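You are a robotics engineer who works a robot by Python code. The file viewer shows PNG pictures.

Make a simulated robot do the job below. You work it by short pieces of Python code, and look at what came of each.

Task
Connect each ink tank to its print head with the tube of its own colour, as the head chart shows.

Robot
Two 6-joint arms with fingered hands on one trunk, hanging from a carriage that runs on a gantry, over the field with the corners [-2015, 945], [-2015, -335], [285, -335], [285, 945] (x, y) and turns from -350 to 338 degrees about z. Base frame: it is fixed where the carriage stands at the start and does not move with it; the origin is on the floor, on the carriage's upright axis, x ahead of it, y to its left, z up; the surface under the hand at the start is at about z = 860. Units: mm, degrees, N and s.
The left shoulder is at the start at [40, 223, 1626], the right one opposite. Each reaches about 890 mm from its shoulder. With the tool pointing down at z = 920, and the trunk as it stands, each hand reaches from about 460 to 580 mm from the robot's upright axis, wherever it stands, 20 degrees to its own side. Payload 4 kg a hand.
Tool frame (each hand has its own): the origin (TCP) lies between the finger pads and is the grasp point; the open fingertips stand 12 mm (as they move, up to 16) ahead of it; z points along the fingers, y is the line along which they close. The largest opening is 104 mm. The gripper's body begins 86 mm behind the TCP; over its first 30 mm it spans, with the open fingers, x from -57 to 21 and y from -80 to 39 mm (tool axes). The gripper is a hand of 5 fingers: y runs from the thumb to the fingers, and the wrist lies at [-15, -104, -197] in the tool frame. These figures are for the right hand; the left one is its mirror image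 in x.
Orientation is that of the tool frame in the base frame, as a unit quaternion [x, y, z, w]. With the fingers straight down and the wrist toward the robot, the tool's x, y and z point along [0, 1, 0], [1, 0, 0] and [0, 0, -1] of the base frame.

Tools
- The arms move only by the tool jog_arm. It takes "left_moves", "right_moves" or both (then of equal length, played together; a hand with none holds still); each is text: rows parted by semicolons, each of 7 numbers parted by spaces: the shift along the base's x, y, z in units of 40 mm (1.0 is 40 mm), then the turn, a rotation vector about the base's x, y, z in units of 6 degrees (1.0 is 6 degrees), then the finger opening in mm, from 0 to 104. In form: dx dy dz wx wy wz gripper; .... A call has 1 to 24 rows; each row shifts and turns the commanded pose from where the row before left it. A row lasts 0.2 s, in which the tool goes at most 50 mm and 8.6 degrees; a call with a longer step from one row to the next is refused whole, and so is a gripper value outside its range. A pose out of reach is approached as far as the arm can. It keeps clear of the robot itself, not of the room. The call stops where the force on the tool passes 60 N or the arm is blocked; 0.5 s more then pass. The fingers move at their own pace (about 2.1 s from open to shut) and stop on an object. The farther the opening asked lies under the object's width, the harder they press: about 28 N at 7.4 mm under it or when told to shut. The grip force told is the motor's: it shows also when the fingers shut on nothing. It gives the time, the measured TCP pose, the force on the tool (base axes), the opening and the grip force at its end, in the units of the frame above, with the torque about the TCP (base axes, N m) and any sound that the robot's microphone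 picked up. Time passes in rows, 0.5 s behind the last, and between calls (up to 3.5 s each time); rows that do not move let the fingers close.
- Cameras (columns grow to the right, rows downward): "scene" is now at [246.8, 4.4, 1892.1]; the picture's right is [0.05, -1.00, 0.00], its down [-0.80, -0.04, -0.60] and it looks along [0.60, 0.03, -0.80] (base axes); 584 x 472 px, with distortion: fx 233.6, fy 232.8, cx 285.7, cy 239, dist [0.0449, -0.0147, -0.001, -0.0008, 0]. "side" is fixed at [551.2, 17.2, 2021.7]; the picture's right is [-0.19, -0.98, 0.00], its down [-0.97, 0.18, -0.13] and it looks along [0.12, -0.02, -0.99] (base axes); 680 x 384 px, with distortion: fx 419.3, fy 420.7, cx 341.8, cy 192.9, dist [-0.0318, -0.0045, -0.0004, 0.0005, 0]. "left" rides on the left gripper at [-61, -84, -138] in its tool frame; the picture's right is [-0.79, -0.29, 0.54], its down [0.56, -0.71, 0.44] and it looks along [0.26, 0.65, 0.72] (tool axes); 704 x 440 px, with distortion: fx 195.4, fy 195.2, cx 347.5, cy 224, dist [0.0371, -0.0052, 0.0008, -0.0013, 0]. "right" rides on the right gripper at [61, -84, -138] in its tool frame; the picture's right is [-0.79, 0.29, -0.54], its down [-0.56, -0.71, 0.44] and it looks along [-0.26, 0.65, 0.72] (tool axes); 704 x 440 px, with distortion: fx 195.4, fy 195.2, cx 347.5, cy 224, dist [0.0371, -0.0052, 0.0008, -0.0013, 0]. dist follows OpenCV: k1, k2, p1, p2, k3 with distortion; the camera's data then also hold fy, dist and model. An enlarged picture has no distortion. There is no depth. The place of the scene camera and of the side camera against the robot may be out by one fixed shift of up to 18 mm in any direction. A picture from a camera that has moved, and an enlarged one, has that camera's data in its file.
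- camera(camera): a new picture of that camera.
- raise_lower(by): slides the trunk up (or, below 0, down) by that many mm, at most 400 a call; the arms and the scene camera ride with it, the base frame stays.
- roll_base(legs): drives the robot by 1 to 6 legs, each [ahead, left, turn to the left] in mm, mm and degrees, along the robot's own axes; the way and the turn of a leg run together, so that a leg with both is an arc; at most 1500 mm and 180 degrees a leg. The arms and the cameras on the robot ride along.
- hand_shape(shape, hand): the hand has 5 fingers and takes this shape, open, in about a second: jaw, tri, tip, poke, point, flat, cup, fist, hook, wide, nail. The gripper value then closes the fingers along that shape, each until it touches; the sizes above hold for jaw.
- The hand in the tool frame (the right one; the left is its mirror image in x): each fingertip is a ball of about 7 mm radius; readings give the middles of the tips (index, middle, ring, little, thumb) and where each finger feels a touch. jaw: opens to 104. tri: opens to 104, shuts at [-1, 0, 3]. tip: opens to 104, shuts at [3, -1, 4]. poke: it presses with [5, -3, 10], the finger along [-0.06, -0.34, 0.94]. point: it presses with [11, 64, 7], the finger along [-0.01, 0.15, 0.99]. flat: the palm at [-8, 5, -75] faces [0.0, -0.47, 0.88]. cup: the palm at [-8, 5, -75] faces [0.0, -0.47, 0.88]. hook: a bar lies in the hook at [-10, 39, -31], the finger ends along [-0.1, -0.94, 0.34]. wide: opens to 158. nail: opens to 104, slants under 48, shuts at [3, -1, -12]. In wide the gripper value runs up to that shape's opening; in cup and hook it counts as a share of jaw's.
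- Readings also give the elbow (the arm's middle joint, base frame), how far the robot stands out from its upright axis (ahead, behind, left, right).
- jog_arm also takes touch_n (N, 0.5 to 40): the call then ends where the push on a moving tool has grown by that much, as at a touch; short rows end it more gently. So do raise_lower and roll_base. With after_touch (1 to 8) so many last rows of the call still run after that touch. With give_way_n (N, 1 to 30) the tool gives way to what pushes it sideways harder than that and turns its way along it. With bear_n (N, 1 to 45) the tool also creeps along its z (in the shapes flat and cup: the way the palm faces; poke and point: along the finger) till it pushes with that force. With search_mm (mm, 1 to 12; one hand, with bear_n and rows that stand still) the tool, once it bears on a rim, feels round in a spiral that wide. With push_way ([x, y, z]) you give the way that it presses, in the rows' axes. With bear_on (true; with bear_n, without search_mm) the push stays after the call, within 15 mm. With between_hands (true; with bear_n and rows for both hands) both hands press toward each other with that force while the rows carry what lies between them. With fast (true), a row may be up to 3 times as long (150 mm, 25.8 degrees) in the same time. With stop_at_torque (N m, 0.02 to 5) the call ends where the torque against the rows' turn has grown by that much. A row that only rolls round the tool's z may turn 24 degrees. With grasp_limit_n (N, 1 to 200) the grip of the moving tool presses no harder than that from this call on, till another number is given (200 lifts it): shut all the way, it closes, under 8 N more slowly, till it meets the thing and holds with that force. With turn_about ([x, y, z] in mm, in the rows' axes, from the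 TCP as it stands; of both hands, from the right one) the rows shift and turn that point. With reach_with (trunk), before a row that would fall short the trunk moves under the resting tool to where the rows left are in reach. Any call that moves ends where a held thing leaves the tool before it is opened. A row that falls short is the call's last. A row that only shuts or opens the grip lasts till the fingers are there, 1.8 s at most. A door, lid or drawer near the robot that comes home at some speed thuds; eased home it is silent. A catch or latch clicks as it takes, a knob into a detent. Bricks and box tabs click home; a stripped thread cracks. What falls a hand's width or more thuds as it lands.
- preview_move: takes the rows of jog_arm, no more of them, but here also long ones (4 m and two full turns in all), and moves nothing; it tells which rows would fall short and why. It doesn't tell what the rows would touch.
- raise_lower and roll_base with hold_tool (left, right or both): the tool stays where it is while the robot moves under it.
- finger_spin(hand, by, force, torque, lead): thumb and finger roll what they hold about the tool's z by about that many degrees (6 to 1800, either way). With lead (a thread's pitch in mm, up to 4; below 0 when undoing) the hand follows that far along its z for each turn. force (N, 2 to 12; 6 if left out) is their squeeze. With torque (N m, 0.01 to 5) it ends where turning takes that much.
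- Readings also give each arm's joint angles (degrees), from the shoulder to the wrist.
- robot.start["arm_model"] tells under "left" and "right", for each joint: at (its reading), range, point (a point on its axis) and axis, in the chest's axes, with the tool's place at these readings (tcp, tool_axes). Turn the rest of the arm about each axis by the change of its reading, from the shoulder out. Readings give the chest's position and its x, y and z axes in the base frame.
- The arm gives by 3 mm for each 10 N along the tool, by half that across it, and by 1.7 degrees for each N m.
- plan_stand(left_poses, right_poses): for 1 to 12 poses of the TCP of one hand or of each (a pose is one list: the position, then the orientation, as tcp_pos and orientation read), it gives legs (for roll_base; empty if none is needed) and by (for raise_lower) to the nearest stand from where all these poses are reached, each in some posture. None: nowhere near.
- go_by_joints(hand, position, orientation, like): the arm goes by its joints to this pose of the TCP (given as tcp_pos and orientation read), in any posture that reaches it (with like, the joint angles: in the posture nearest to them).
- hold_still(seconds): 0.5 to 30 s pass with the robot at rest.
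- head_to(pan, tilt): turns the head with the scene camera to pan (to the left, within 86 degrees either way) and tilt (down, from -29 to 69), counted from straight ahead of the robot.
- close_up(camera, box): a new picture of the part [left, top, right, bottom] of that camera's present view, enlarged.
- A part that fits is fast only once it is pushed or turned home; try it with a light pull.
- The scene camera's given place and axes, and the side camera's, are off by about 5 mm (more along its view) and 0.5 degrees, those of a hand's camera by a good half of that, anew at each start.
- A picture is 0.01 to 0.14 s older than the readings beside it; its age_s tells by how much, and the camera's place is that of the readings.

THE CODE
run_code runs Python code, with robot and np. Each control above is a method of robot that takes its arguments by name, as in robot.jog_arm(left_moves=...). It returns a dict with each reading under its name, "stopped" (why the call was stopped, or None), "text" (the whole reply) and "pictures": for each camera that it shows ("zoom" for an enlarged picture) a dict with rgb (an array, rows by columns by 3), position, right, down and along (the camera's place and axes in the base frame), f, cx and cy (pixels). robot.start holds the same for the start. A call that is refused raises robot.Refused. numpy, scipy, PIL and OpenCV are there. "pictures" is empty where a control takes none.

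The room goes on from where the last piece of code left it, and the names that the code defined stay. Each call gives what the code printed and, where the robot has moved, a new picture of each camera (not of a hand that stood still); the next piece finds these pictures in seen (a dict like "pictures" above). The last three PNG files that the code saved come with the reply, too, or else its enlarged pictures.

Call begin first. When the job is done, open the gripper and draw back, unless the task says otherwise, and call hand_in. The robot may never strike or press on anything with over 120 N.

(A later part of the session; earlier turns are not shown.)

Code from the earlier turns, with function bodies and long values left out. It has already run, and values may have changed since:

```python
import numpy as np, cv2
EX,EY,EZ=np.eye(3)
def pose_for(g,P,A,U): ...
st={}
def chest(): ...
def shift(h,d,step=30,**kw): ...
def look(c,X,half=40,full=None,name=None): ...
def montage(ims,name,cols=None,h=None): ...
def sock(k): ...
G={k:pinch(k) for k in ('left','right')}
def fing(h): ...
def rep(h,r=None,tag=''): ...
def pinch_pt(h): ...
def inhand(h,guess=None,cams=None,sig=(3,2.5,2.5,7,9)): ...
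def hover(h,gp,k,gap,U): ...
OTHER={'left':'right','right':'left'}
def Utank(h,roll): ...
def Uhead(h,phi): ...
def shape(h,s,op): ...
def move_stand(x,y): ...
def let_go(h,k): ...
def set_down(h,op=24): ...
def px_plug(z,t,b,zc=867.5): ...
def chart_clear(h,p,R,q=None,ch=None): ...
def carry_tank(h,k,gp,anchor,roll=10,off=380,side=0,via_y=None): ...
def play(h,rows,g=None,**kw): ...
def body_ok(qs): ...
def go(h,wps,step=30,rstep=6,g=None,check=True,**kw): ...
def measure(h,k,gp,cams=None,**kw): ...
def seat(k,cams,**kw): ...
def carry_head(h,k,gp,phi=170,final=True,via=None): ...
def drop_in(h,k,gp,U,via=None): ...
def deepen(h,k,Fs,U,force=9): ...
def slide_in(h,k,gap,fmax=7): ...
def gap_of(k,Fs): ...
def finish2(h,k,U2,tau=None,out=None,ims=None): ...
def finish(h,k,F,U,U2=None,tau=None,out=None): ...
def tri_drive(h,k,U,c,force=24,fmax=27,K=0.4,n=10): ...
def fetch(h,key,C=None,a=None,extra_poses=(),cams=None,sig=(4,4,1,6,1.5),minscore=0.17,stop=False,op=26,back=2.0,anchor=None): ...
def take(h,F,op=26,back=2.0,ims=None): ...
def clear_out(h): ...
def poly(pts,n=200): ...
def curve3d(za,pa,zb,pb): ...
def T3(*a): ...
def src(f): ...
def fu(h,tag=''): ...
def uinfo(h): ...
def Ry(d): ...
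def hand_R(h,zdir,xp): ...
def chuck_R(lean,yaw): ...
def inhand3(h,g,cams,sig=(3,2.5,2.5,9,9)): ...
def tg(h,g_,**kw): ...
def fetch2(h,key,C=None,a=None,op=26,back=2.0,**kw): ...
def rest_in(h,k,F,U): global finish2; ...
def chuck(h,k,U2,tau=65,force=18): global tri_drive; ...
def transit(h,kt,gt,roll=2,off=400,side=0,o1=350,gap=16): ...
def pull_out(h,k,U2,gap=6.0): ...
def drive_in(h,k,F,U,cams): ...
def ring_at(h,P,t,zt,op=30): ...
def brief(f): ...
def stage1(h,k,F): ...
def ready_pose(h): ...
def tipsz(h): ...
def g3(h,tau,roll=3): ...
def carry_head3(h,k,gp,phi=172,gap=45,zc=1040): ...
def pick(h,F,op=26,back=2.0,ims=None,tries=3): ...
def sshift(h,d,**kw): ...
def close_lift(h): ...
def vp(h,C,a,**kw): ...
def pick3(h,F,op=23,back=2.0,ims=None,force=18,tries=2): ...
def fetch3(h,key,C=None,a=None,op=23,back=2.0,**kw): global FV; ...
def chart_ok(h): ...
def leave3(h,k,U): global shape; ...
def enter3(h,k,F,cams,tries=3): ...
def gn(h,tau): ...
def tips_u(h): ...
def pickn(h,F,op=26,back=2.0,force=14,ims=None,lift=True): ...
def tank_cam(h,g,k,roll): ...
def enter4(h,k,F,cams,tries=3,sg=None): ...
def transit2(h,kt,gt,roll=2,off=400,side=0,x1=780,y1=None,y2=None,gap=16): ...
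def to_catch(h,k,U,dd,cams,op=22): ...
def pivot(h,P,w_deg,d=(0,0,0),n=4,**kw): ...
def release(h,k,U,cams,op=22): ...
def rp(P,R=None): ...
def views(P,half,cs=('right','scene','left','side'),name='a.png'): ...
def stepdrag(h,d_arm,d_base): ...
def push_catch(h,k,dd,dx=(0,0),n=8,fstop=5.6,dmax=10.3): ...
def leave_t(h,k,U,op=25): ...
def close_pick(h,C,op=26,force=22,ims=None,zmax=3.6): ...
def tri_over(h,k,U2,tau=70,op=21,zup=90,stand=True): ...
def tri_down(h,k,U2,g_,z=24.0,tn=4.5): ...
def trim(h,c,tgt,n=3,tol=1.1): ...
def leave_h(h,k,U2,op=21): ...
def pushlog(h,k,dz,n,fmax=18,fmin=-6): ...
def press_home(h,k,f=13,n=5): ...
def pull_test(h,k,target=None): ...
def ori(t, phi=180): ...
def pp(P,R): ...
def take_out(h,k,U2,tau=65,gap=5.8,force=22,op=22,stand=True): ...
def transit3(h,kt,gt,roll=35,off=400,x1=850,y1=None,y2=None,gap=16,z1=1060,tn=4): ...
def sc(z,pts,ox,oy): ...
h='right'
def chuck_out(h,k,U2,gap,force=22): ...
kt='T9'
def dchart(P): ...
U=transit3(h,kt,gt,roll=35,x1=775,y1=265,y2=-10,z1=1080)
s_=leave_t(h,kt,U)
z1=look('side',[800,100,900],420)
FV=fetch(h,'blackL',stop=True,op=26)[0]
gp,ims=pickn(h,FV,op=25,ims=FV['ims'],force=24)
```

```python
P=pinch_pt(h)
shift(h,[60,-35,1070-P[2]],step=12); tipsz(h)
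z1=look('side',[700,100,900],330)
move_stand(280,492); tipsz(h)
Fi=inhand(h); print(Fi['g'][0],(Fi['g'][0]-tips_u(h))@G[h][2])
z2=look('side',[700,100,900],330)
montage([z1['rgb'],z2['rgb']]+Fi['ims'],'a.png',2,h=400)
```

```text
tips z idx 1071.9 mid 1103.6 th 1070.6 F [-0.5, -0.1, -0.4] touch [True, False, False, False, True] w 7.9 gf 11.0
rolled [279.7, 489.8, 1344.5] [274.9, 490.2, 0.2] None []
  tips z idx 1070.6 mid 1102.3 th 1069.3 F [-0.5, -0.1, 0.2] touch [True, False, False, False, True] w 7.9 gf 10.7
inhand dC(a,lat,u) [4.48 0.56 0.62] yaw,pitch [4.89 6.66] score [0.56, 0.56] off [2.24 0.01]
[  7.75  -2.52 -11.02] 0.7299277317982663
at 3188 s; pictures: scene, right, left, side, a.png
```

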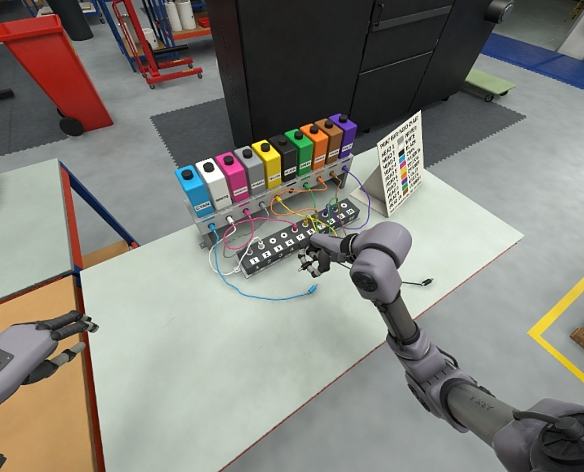

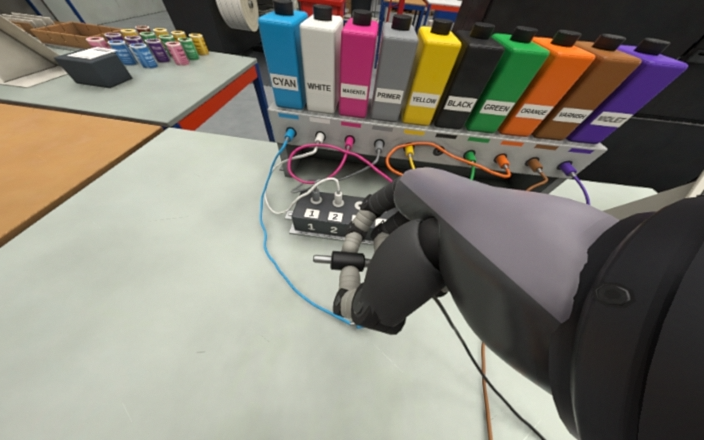

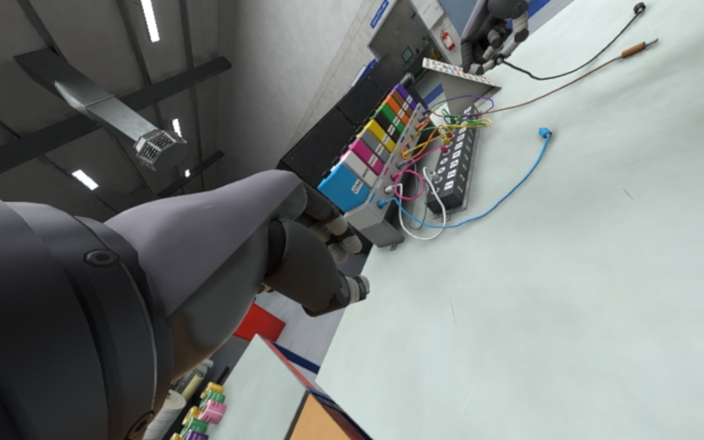

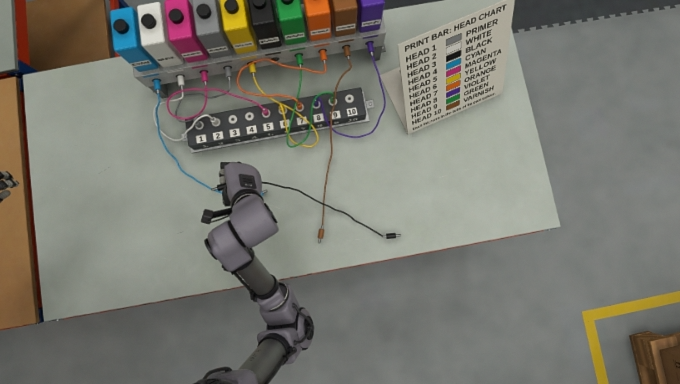

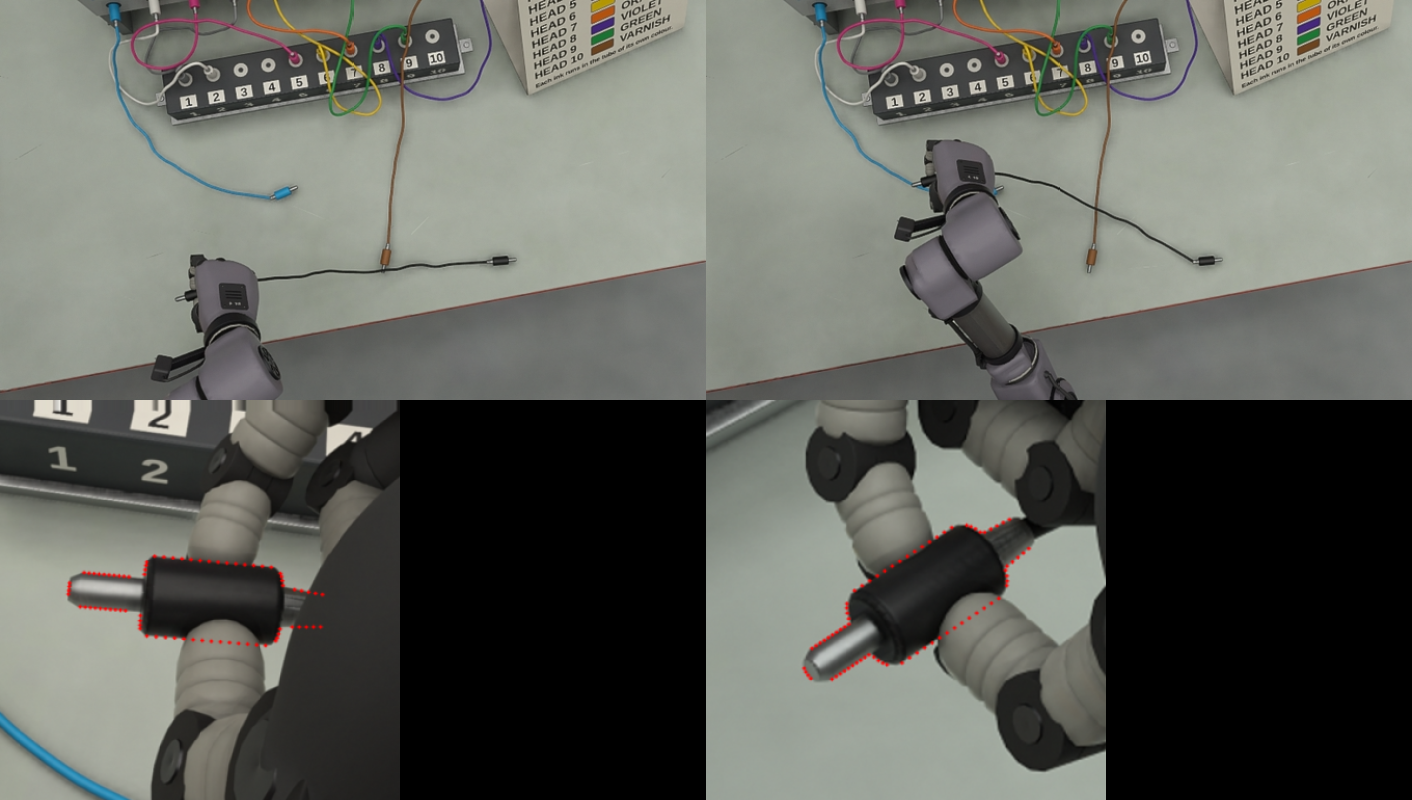

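```python
k='H4'; U=Uhead(h,160); gp=(0.5*(gp[0]+Fi['g'][0]),Fi['g'][1],Fi['g'][2])
go(h,[pose_for(gp,[880,210,1090],-EZ,U)],step=12,rstep=4); tipsz(h)
go(h,[hover(h,gp,k,80,U)],step=10,rstep=4)
r=go(h,[hover(h,gp,k,40,U)],step=5,touch_n=3); rep(h,tag='above'); tipsz(h)
zz=views(sock(k)+[-30,-50,30],120,cs=('right','scene','left','side'))
```

```text
tips z idx 1095.2 mid 1124.4 th 1094.8 F [-0.1, 0.5, 0.1] touch [True, False, False, False, True] w 7.8 gf 10.9
above R t 3199.1 tcp [945.4, 201.1, 983.7] F [0.9, 0.5, -0.5] w 7.8 gf 10.9 q [  12   12   95   52  -30 -100]  
  tips z idx 984.8 mid 1013.7 th 984.8 F [0.9, 0.5, -0.5] touch [True, False, False, False, True] w 7.8 gf 10.9
at 3199 s; pictures: scene, right, side, a.png
```

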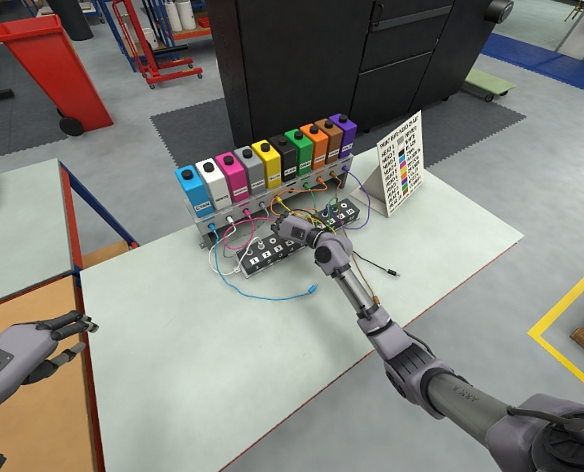

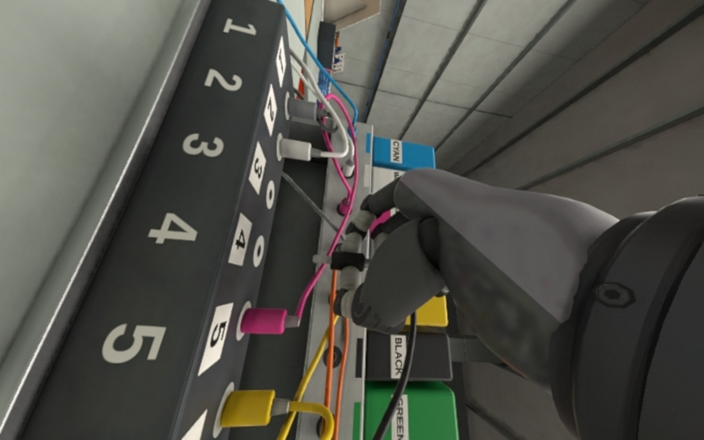

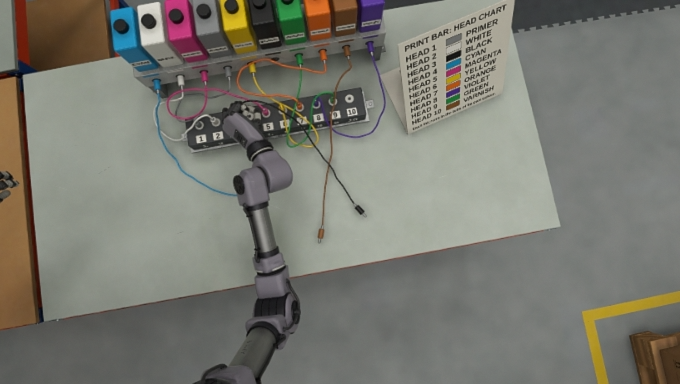

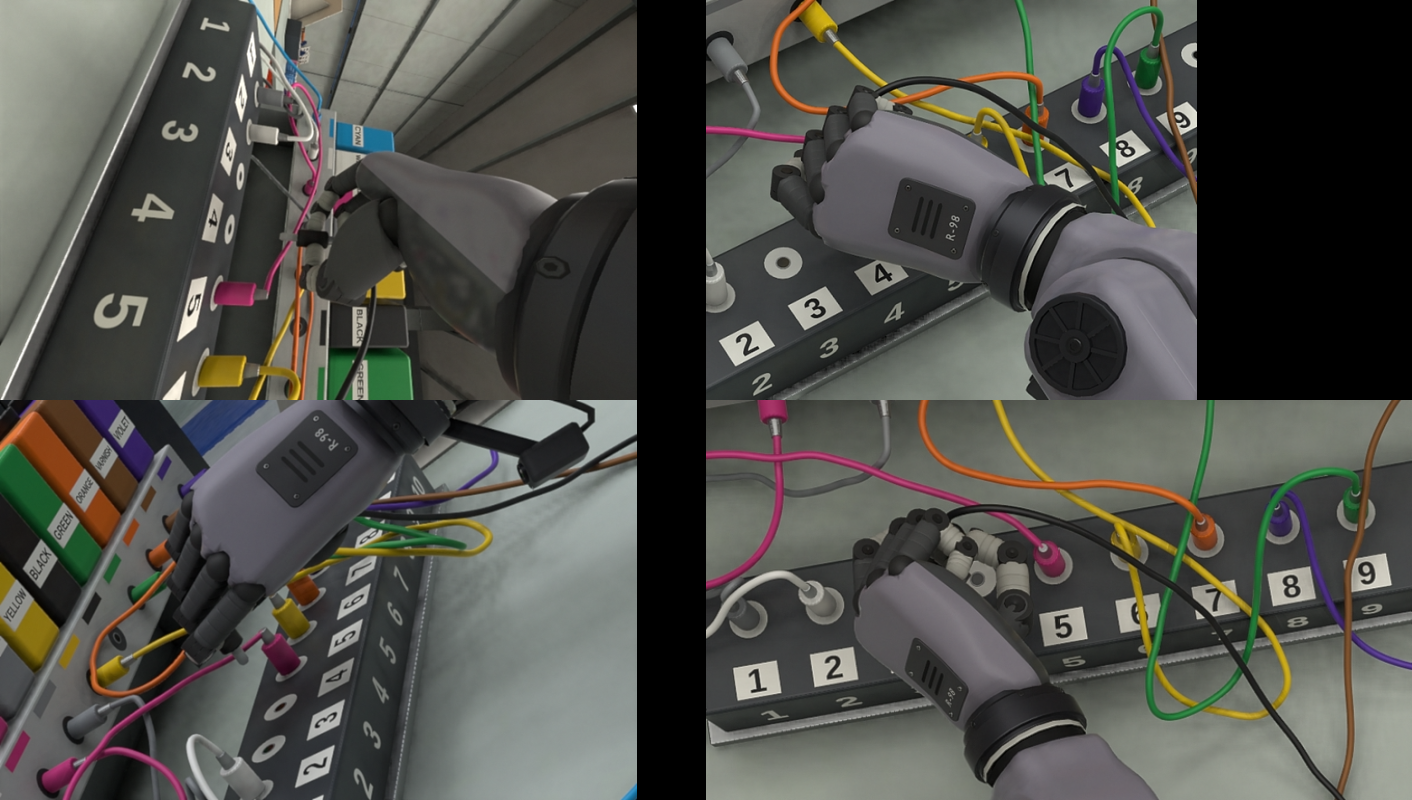

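```python
r=go(h,[hover(h,gp,k,22,U)],step=4,touch_n=3); rep(h); fing(h)
cams=[h,OTHER[h]]
F=measure(h,k,gp,cams=cams,sig=(2,1.3,1.2,2,8)); montage(F['ims'],'a.png',h=360)
```

```text
R t 3200.7 tcp [944.2, 202.2, 964.6] F [-1.4, 0.6, 0.6] w 7.8 gf 10.6 q [  12   12   92   54  -29 -103]  
  w 7.8 gf 10.6 idx [6.9, 7.8, -12.3] thumb [-0.8, -15.0, -12.7] touch [[6.3, 3.8, -12.8], [1.4, -10.3, -12.9]] []
[('right', [-0.2, -0.0, -1.3], ['H4']), ('left', [2.8, 1.6, -0.6], ['H4', 'H3'])]
meas lat [ 0.36 -0.68  0.  ] gap 21.1 axis [-0. -0. -1.] ang 0.1 score [0.47, 0.29] | inhand [ 2.05  2.09 -3.34] [4.81 6.77]
at 3201 s; pictures: scene, right, side, a.png
```

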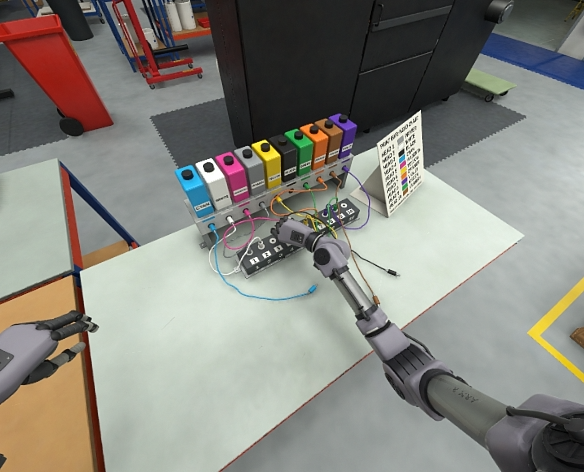

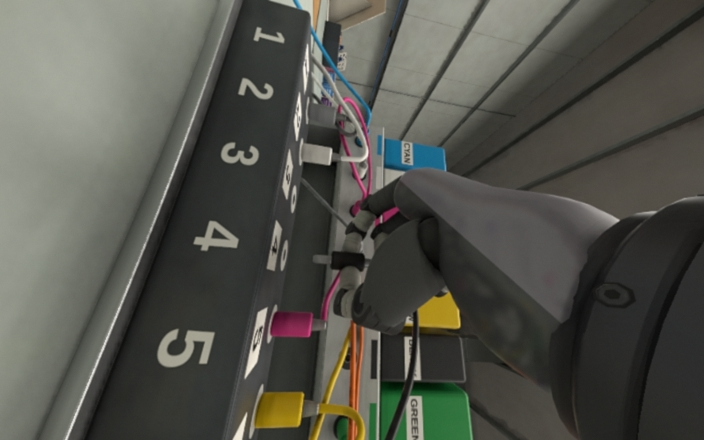

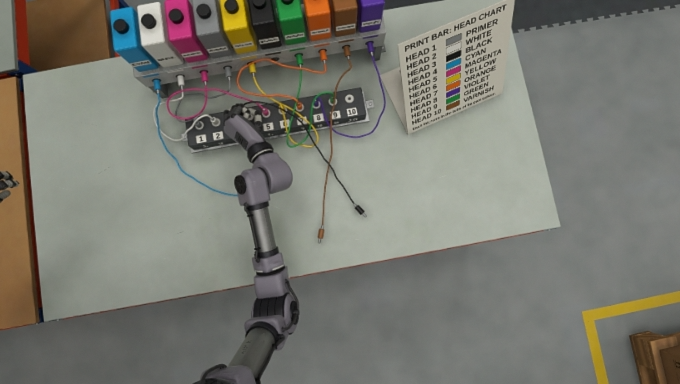

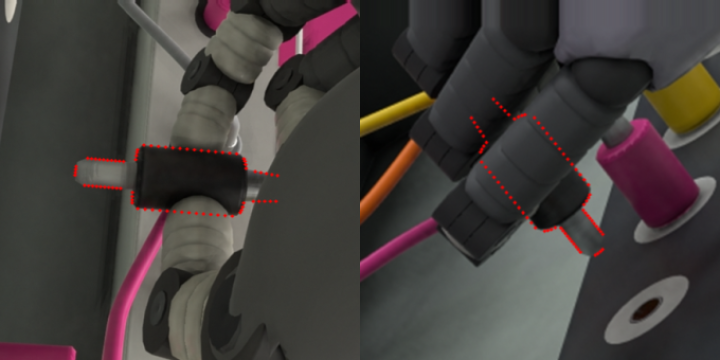

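```python
F,dd=enter4(h,k,F,cams,sg=(1.5,1,1,1.5,3)); print(dd)
z0=look('left',sock(k)+[0,0,6],16); montage([z0['rgb']],'b.png',1,h=330)
```

```text
[('right', [-0.0, -1.0, -0.4], ['H4', 'H3']), ('left', [2.8, 1.7, -0.6], ['H4', 'H3'])]
meas lat [ 0.94 -0.37  0.  ] gap 9.8 axis [-0.01  0.   -1.  ] ang 0.4 score [0.37, 0.15] | inhand [ 2.48  0.9  -1.36] [4.73 6.96]
[('right', [0.0, 0.0, 0.0], []), ('left', [2.8, 1.6, -0.6], ['H4', 'H3'])]
meas lat [-0.3  -0.11  0.  ] gap 5.2 axis [-0.   -0.02 -1.  ] ang 1.2 score [0.29, 0.15] | inhand [ 2.39  1.81 -2.44] [5.84 6.56]
entry 2.4 R t 3205.2 tcp [944.5, 202.5, 940.2] F [-0.2, -0.3, 0.9] w 7.8 gf 12.3 q [  12   12   88   60  -27 -110] touch row 12 
[('right', [0.0, 0.0, 0.0], []), ('left', [2.7, 1.6, -0.6], ['H4', 'H3'])]
meas lat [-0.48  0.31  0.  ] gap -2.7 axis [-0.02  0.   -1.  ] ang 1.0 score [0.29, 0.11] | inhand [ 2.64  1.98 -2.19] [4.74 7.57]
2.52634165831131
at 3205 s; pictures: scene, right, side, a.png, b.png
```

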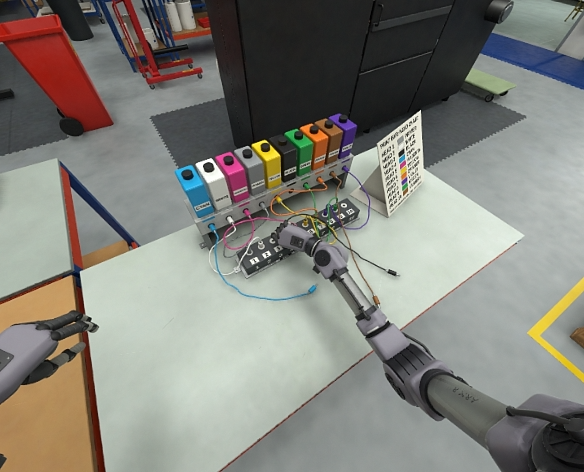

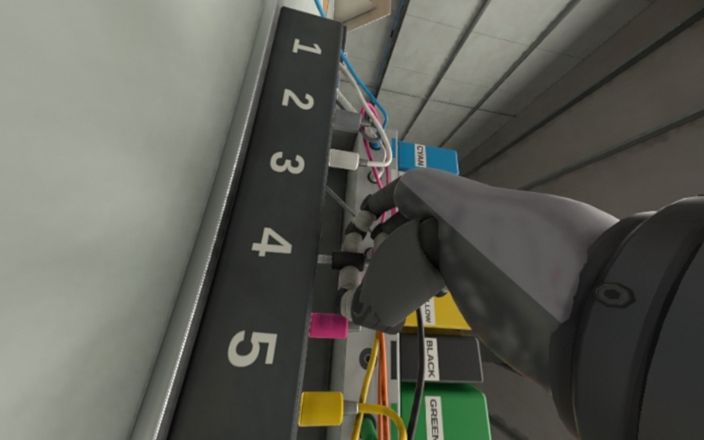

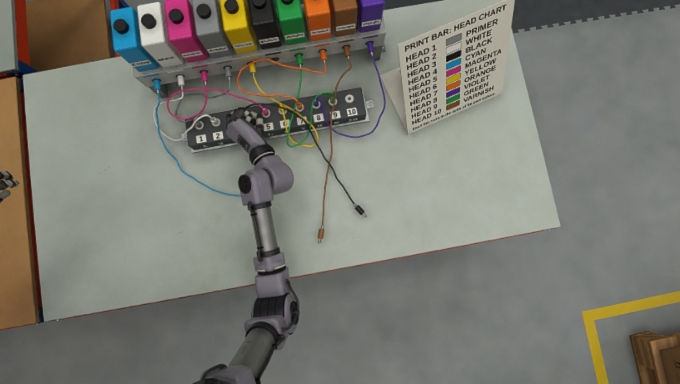

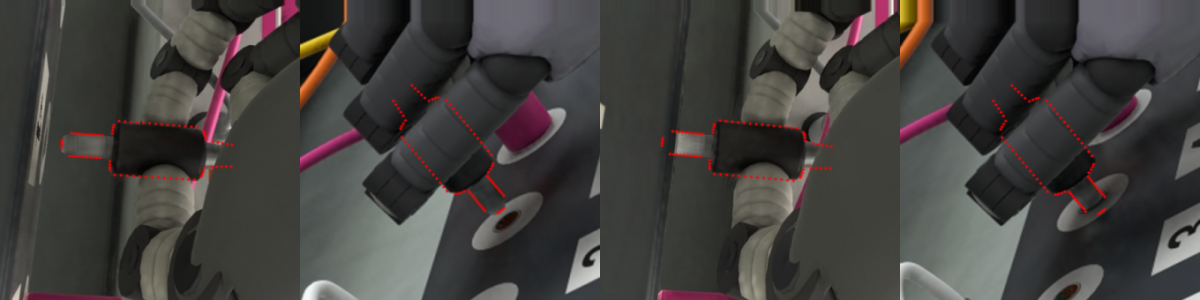

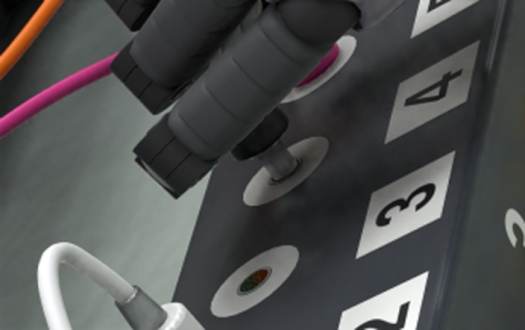

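```python
tg(h,0,grasp_limit_n=15)
d=push_catch(h,k,dd-0.5,n=9); print(d)
F2=measure(h,k,F['g'],cams=cams,sig=(1.5,1,1,1.5,3)); montage(F2['ims'],'a.png',h=330)
```

```text
d 2.3 [944.  202.4 938.6] [0.5, -0.5, 1.6] [22. 27.  0.] 6.9 8.1
  d 1.2 [943.2 202.1 939.7] [0.2, 0.2, 2.5] [11. 32.  0.] 15.2 8.0
  d 4.1 [943.5 202.  936.8] [-0.4, 1.8, 2.4] [-31. -14.   0.] 14.7 7.8
  d 2.7 [944.4 202.4 938.2] [0.5, -0.1, 4.9] [-3. 21.  0.] 15.3 7.8
  d 5.2 [944.7 202.1 935.7] [0.4, 0.4, 2.8] [-4. -1.  0.] 14.9 7.7
  d 5.9 [944.2 201.5 935. ] [-0.5, 0.3, 5.2] [-8.  3.  0.] 15.0 7.4
  d 6.4 [943.7 201.5 934.5] [0.8, -0.5, 6.5] [-1. 23.  0.] 15.0 7.4
6.426341658311287
[('right', [0.0, 0.0, 0.0], []), ('left', [2.8, 1.7, -0.6], ['H4', 'H3'])]
meas lat [-0.33  0.87  0.  ] gap -7.3 axis [ 0.03 -0.01 -1.  ] ang 1.6 score [0.17, 0.1] | inhand [ 1.55  0.25 -1.47] [4.45 5.26]
at 3212 s; pictures: scene, right, side, a.png
```

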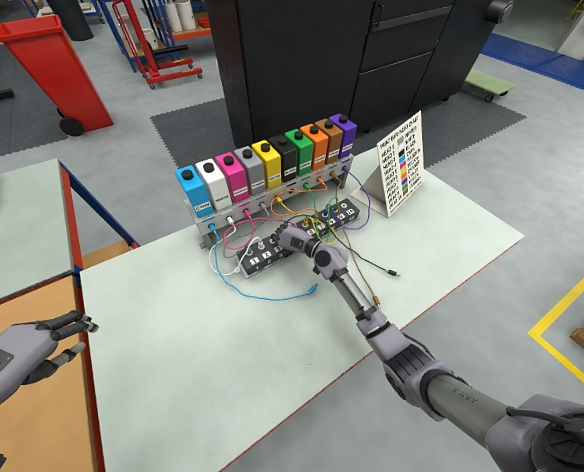

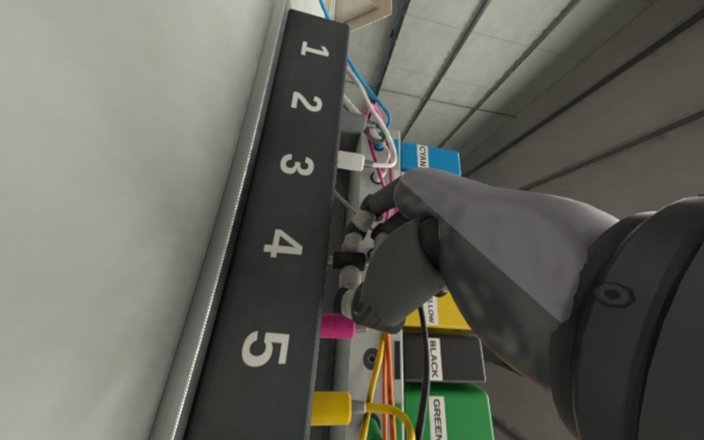

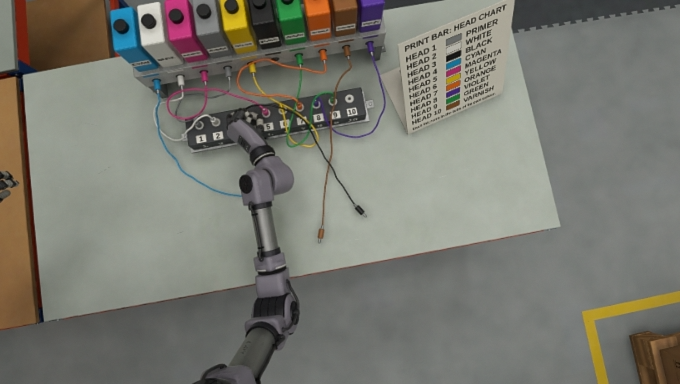

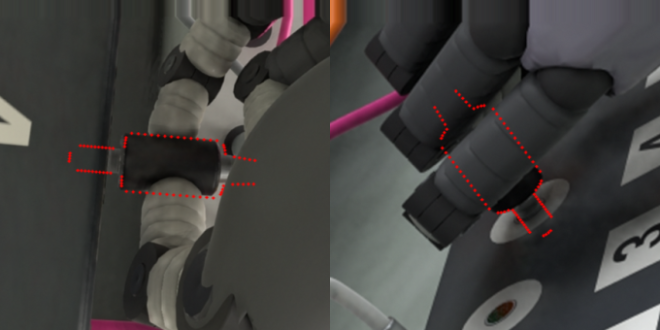

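```python
Fs=release(h,k,U,cams,op=21); g0=(Fs['C']-sock(k))[2]-13; print(g0)
if 3.5<g0<8 and np.linalg.norm((Fs['C']-sock(k))[:2])<3.5:
    U2=Uhead(h,160)
    g_=tri_over(h,k,U2,tau=68,op=22)
    zz=views(sock(k)+[0,0,50],70,cs=('right','scene','left'),name='b.png')
```

```text
open R t 3214.3 tcp [945.2, 202.2, 933.7] F [-0.1, -0.8, -0.2] w 22.3 gf 0.0 q [  12   12   88   62  -26 -112]  
 R t 3215.8 tcp [937.5, 204.5, 944.2] F [0.1, -0.8, -0.1] w 22.2 gf 0.1 q [  10   11   91   58  -27 -108]  
 R t 3217.3 tcp [922.8, 209.1, 957.7] F [-0.4, 0.3, -0.3] w 22.2 gf 0.0 q [   8   11   96   53  -28 -102]  
H4 shoulder gap 5.8 lat [-0.42 -0.03  0.  ] axis [-0.04  0.   -1.  ] [0.28, 0.18]
5.741611114937882
stand 0.0 280 490 [[34, 11, 76, 40, -80, -78], [36, 12, 84, 40, -88, -72]]
over R t 3225.4 tcp [926.0, 205.5, 1008.1] F [-0.6, -0.2, -0.3] w 21.8 gf 0.0 q [ 36  13  85  40 -88 -71]  
  w 21.8 gf 0.0 idx [7.4, 17.4, 4.2] thumb [0.2, -19.0, 3.1] touch None
at 3225 s; pictures: scene, right, side, a.png, b.png
```

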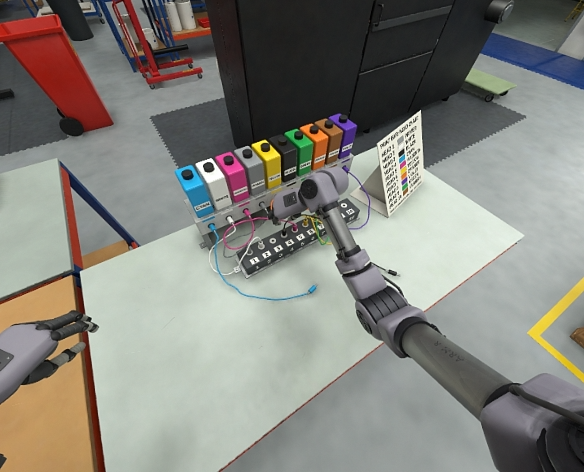

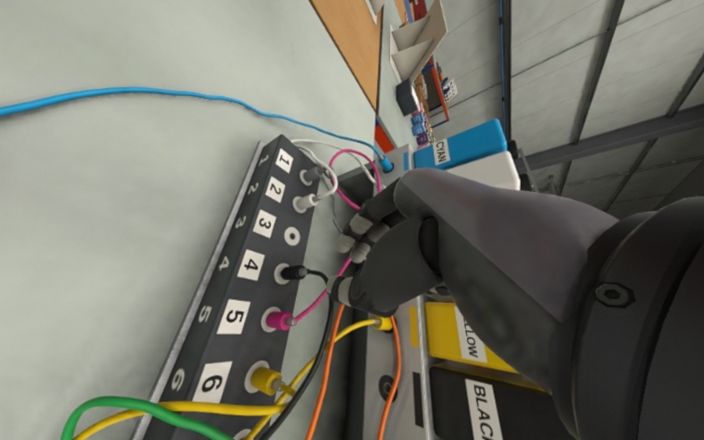

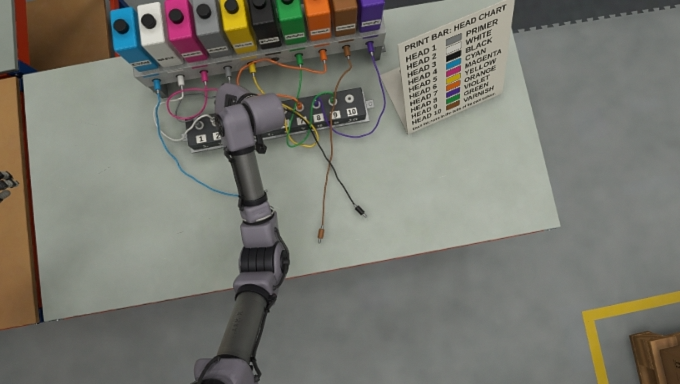

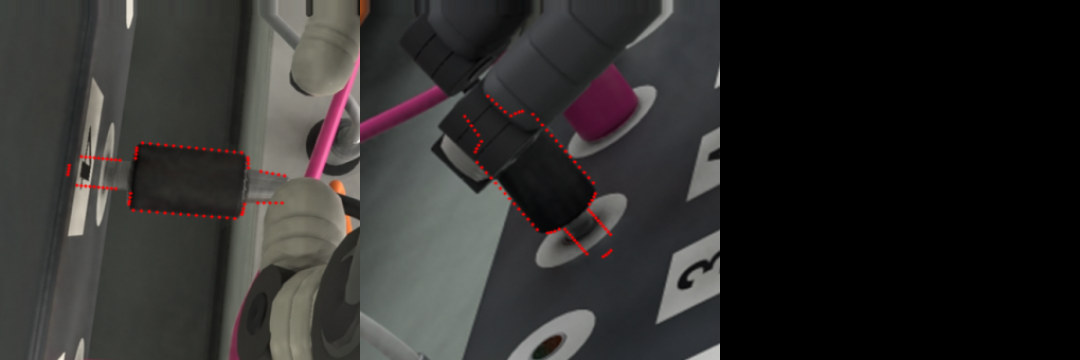

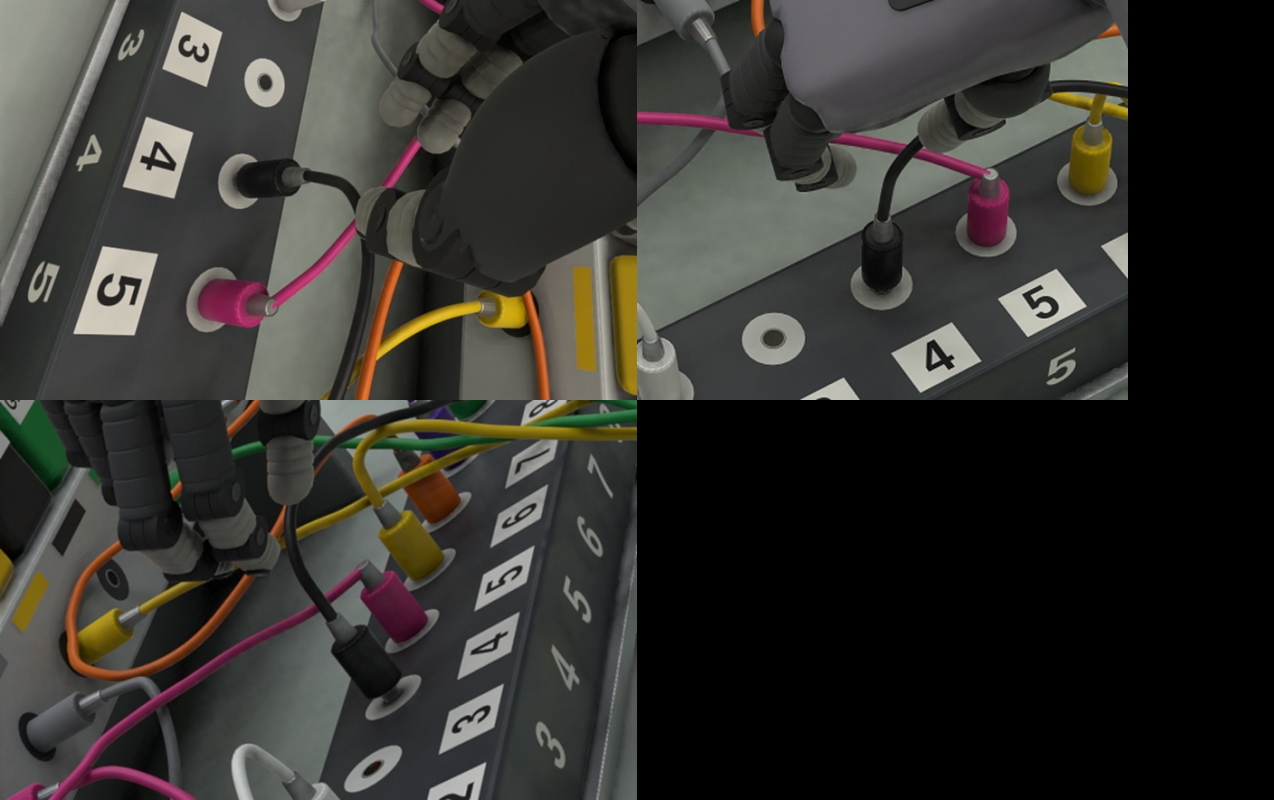

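```python
zz=views([995,110,995],95,cs=('right','left','side','scene'))
for z in zz: print(z['rgb'].shape)
```

```text
(442, 704, 3)
(442, 704, 3)
(385, 680, 3)
(475, 584, 3)
at 3225 s; pictures: a.png
```

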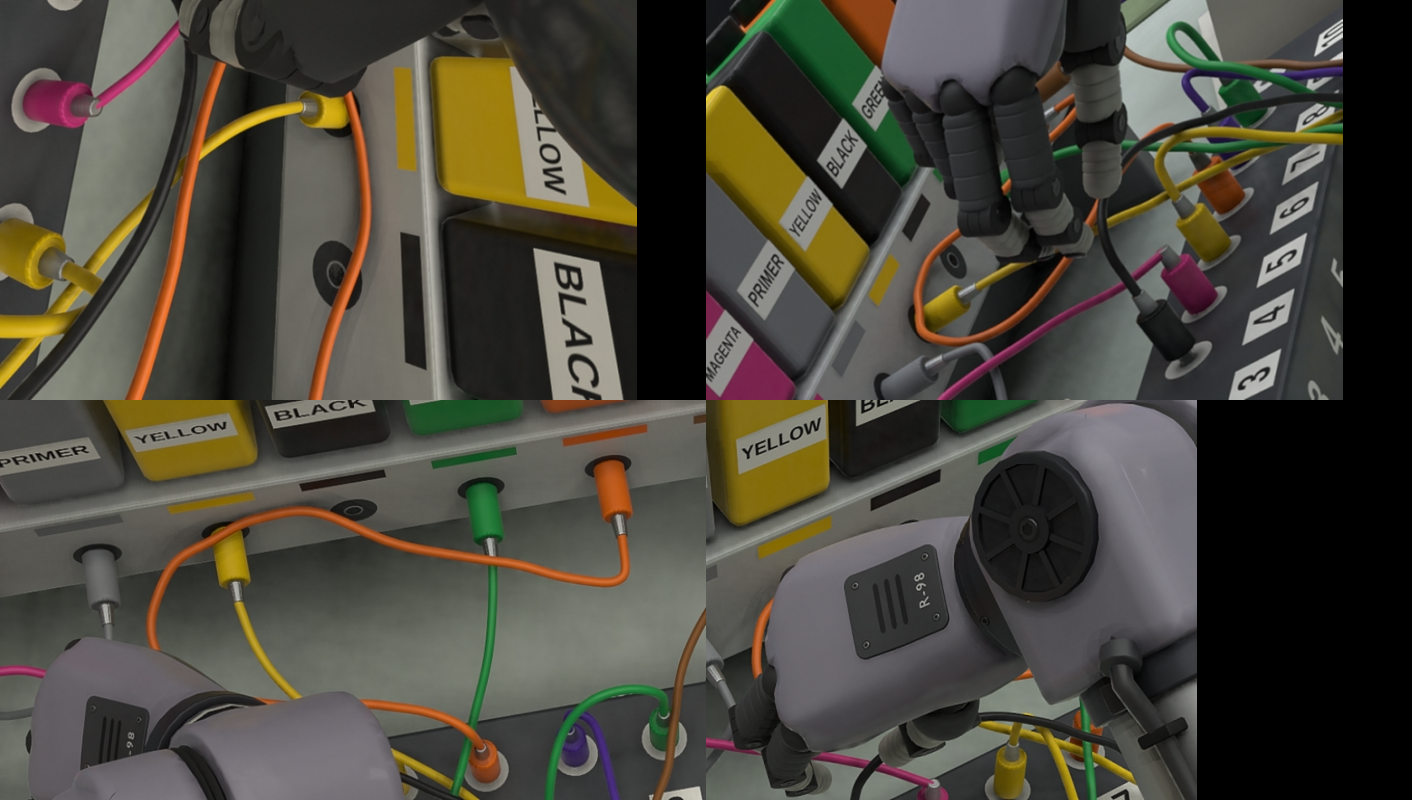

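```python
zr,zl,zs,zc=zz
pr=sc(zr,[(352,100),(362,160),(365,215),(355,265),(335,310),(322,360),(316,398)],0,0)
ps=sc(zs,[(620,580),(560,574),(500,562),(440,554),(390,543),(345,523),(300,511),(250,520),(200,545),(165,575),(152,620),(158,648)],0,400)
pl=sc(zl,[(958,235),(932,255),(920,290),(920,322),(945,340),(985,335),(1025,308),(1060,268)],706,0)
curve3d(zr,pr,zs,ps); curve3d(zl,pl,zs,ps)
pr2=sc(zr,[(218,65),(200,130),(186,200),(175,270),(155,335),(135,398)],0,0)
curve3d(zr,pr2,zl,pl+sc(zl,[(1095,215),(1130,160),(1160,128)],706,0))
print(sock('T6'))
```

```text
(388.96, 110.5) [([1038.0, 171.0, 1000.0], 0.76)]
(400.01, 176.8) [([1044.0, 147.0, 1002.0], 0.66)]
(403.325, 237.575) [([1043.0, 127.0, 1003.0], 0.58)]
(392.275, 292.825) [([1036.0, 111.0, 1002.0], 0.52)]
(370.175, 342.55) [([1029.0, 97.0, 997.0], 0.46)]
(355.81, 397.8) [([1021.0, 83.0, 995.0], 0.4)]
(349.18, 439.79) [([1017.0, 75.0, 995.0], 0.36)]
(278.46, 259.675) [([1031.0, 102.0, 1000.0], 0.48)]
(249.73, 281.775) [([1039.0, 121.0, 1005.0], 0.56), ([993.0, 199.0, 1028.0], 0.94)]
(236.47, 320.45) [([1045.0, 142.0, 999.0], 0.64), ([1012.0, 195.0, 1016.0], 0.88)]
(236.47, 355.81) [([1050.0, 154.0, 988.0], 0.68), ([1024.0, 194.0, 1002.0], 0.85)]
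(264.09499999999997, 375.7) [([1061.0, 129.0, 963.0], 0.57), ([1014.0, 204.0, 990.0], 0.92)]
(308.295, 370.175) [([1056.0, 103.0, 943.0], 0.47)]
(352.495, 340.34) [([1044.0, 74.0, 933.0], 0.34)]
(391.17, 296.14) [([1033.0, 37.0, 928.0], 0.2)]
(240.89, 71.825) [([964.0, 177.0, 978.0], 0.6)]
(221.0, 143.65) [([959.0, 154.0, 977.0], 0.68)]
(205.53, 221.0) [([959.0, 133.0, 974.0], 0.73)]
(193.375, 298.35) [([963.0, 112.0, 970.0], 0.76)]
(171.275, 370.175) [([954.0, 98.0, 972.0], 0.83)]
(149.175, 439.79) [([946.0, 86.0, 974.0], 0.9)]
[1045.35  103.48  989.5 ]
at 3225 s; pictures: none, as the robot has not moved
```

```python
S=sock(k)
r=go(h,[pose_for(g_,S+[-12,2,88],-EZ,U2),pose_for(g_,S+[-12,2,54],-EZ,U2)],step=5,touch_n=4); rep(h)
e=tri_down(h,k,U2,g_,z=24.0); assert e is not None
e=trim(h,g_[0],sock(k)+[0,0,23.8]); fing(h)
zz=views(sock(k)+[0,0,30],40,cs=('right','scene','left'))
```

```text
R t 3227.6 tcp [918.8, 204.6, 971.4] F [0.5, -0.6, -0.2] w 21.9 gf 0.1 q [ 32  12  84  40 -84 -73]  
48 R t 3228.6 tcp [930.7, 204.1, 964.6] F [-0.1, -0.1, 0.0] w 21.9 gf 0.1 q [ 34  12  80  40 -83 -75]  
at grip R t 3231.8 tcp [931.8, 205.1, 941.5] F [-0.5, 0.6, 0.1] w 21.9 gf 0.1 q [ 34  11  77  39 -80 -78]  
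  e [1.02 1.38 0.1 ] None
  trim [ 1.6 -1.4 -1. ] [0.1, -0.7, 0.2]
  w 21.9 gf 0.1 idx [7.4, 17.4, 4.2] thumb [0.2, -19.0, 3.1] touch None
at 3233 s; pictures: scene, right, side, a.png
```

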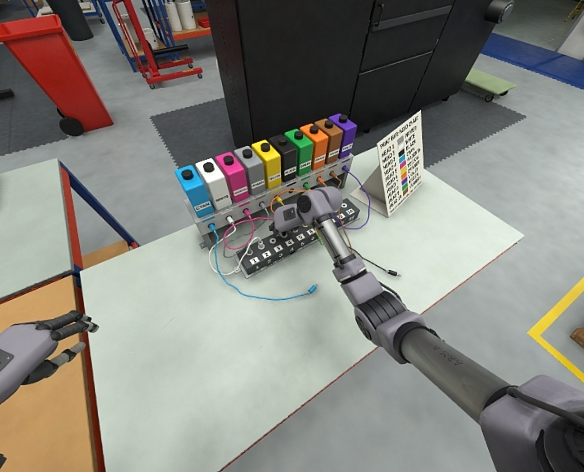

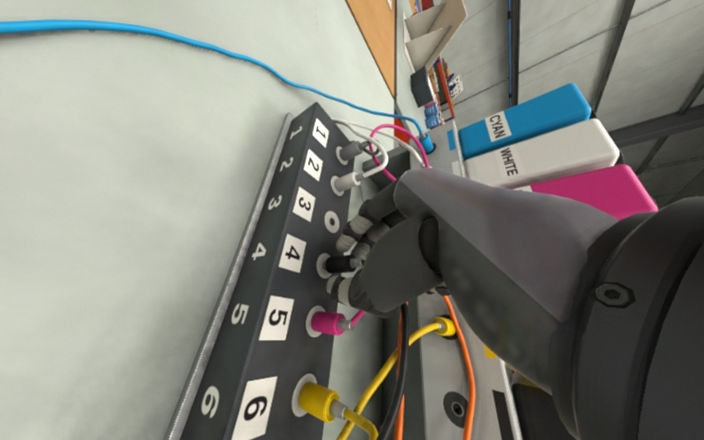

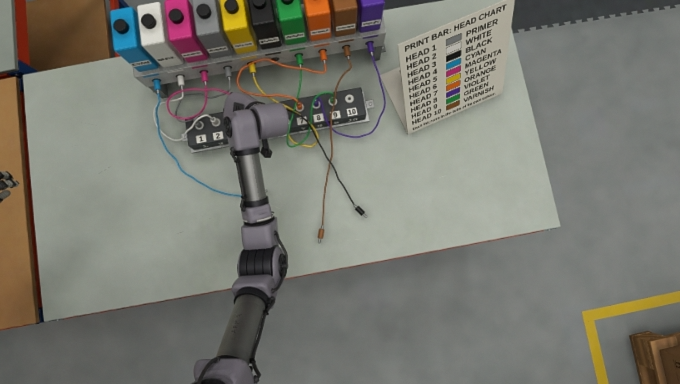

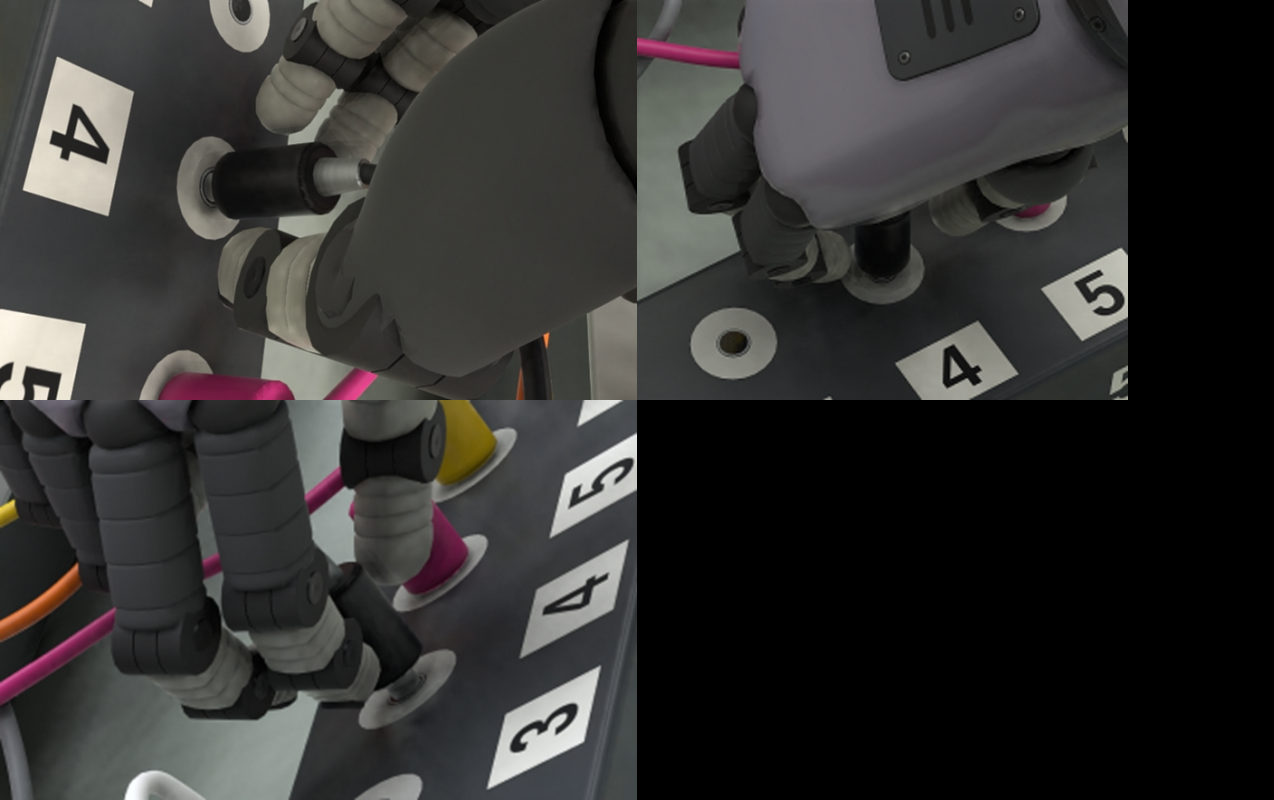

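```python
gt=chuck_out(h,k,U2,g0); print(gt)
print(np.array(st[h+'_fingertips']).round())
U=Utank(h,35)
for gap in (16,-14):
    p,R=hover(h,gt,'T6',gap,U); print(gap,((R@np.array(st[h+'_fingertips']).T).T+p).round())
```

```text
w 3.9 gf 15.1 idx [6.6, 10.3, 5.0] thumb [1.0, -12.3, 3.4] touch [[4.1, 7.3, 5.0], [-1.2, -7.0, 2.9]] [[-7.2, 3.5, 2.6]]
chucked R t 3235.8 tcp [930.4, 202.9, 940.9] F [0.2, 0.6, 0.0] w 3.9 gf 15.1 q [ 34  12  76  40 -80 -78]  
out R t 3238.3 tcp [933.1, 202.0, 960.2] F [0.2, 0.5, -0.4] w 2.7 gf 15.6 q [ 34  12  78  39 -82 -76]  
  w 2.7 gf 15.6 idx [6.6, 10.3, 5.0] thumb [1.0, -12.3, 3.4] touch [[4.4, 6.2, 5.1], [0.2, -6.7, 2.8]] [[-7.1, 3.8, 2.9]]
 R t 3239.9 tcp [931.7, 201.9, 982.6] F [-0.5, 0.3, -0.4] w 2.8 gf 15.7 q [ 36  12  81  40 -85 -74]  
  w 2.8 gf 15.7 idx [6.6, 10.3, 5.0] thumb [1.0, -12.3, 3.4] touch [[4.2, 5.7, 5.0], [-0.9, -6.5, 2.9]] [[-7.1, 4.0, 3.2]]
inhand3 [array([0.65, 0.59, 5.77]), array([0.34, 0.01, 0.94]), array([ 0.94,  0.  , -0.34])] [0.27, 0.31] [ 1.78 -1.11]
(array([0.65, 0.59, 5.77]), array([0.34, 0.01, 0.94]), array([ 0.94,  0.  , -0.34]))
[[  7.  10.   5.]
 [-10.   8.   3.]
 [-27.  -5. -66.]
 [-43.  -8. -71.]
 [  1. -12.   3.]]
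16 [[1004.   92.  989.]
 [ 996.  102.  978.]
 [ 926.  108.  991.]
 [ 915.  118.  981.]
 [1000.  113.  998.]]
-14 [[1034.   92.  989.]
 [1026.  102.  978.]
 [ 956.  108.  991.]
 [ 945.  118.  981.]
 [1030.  113.  998.]]
at 3240 s; pictures: scene, right, side, a.png
```

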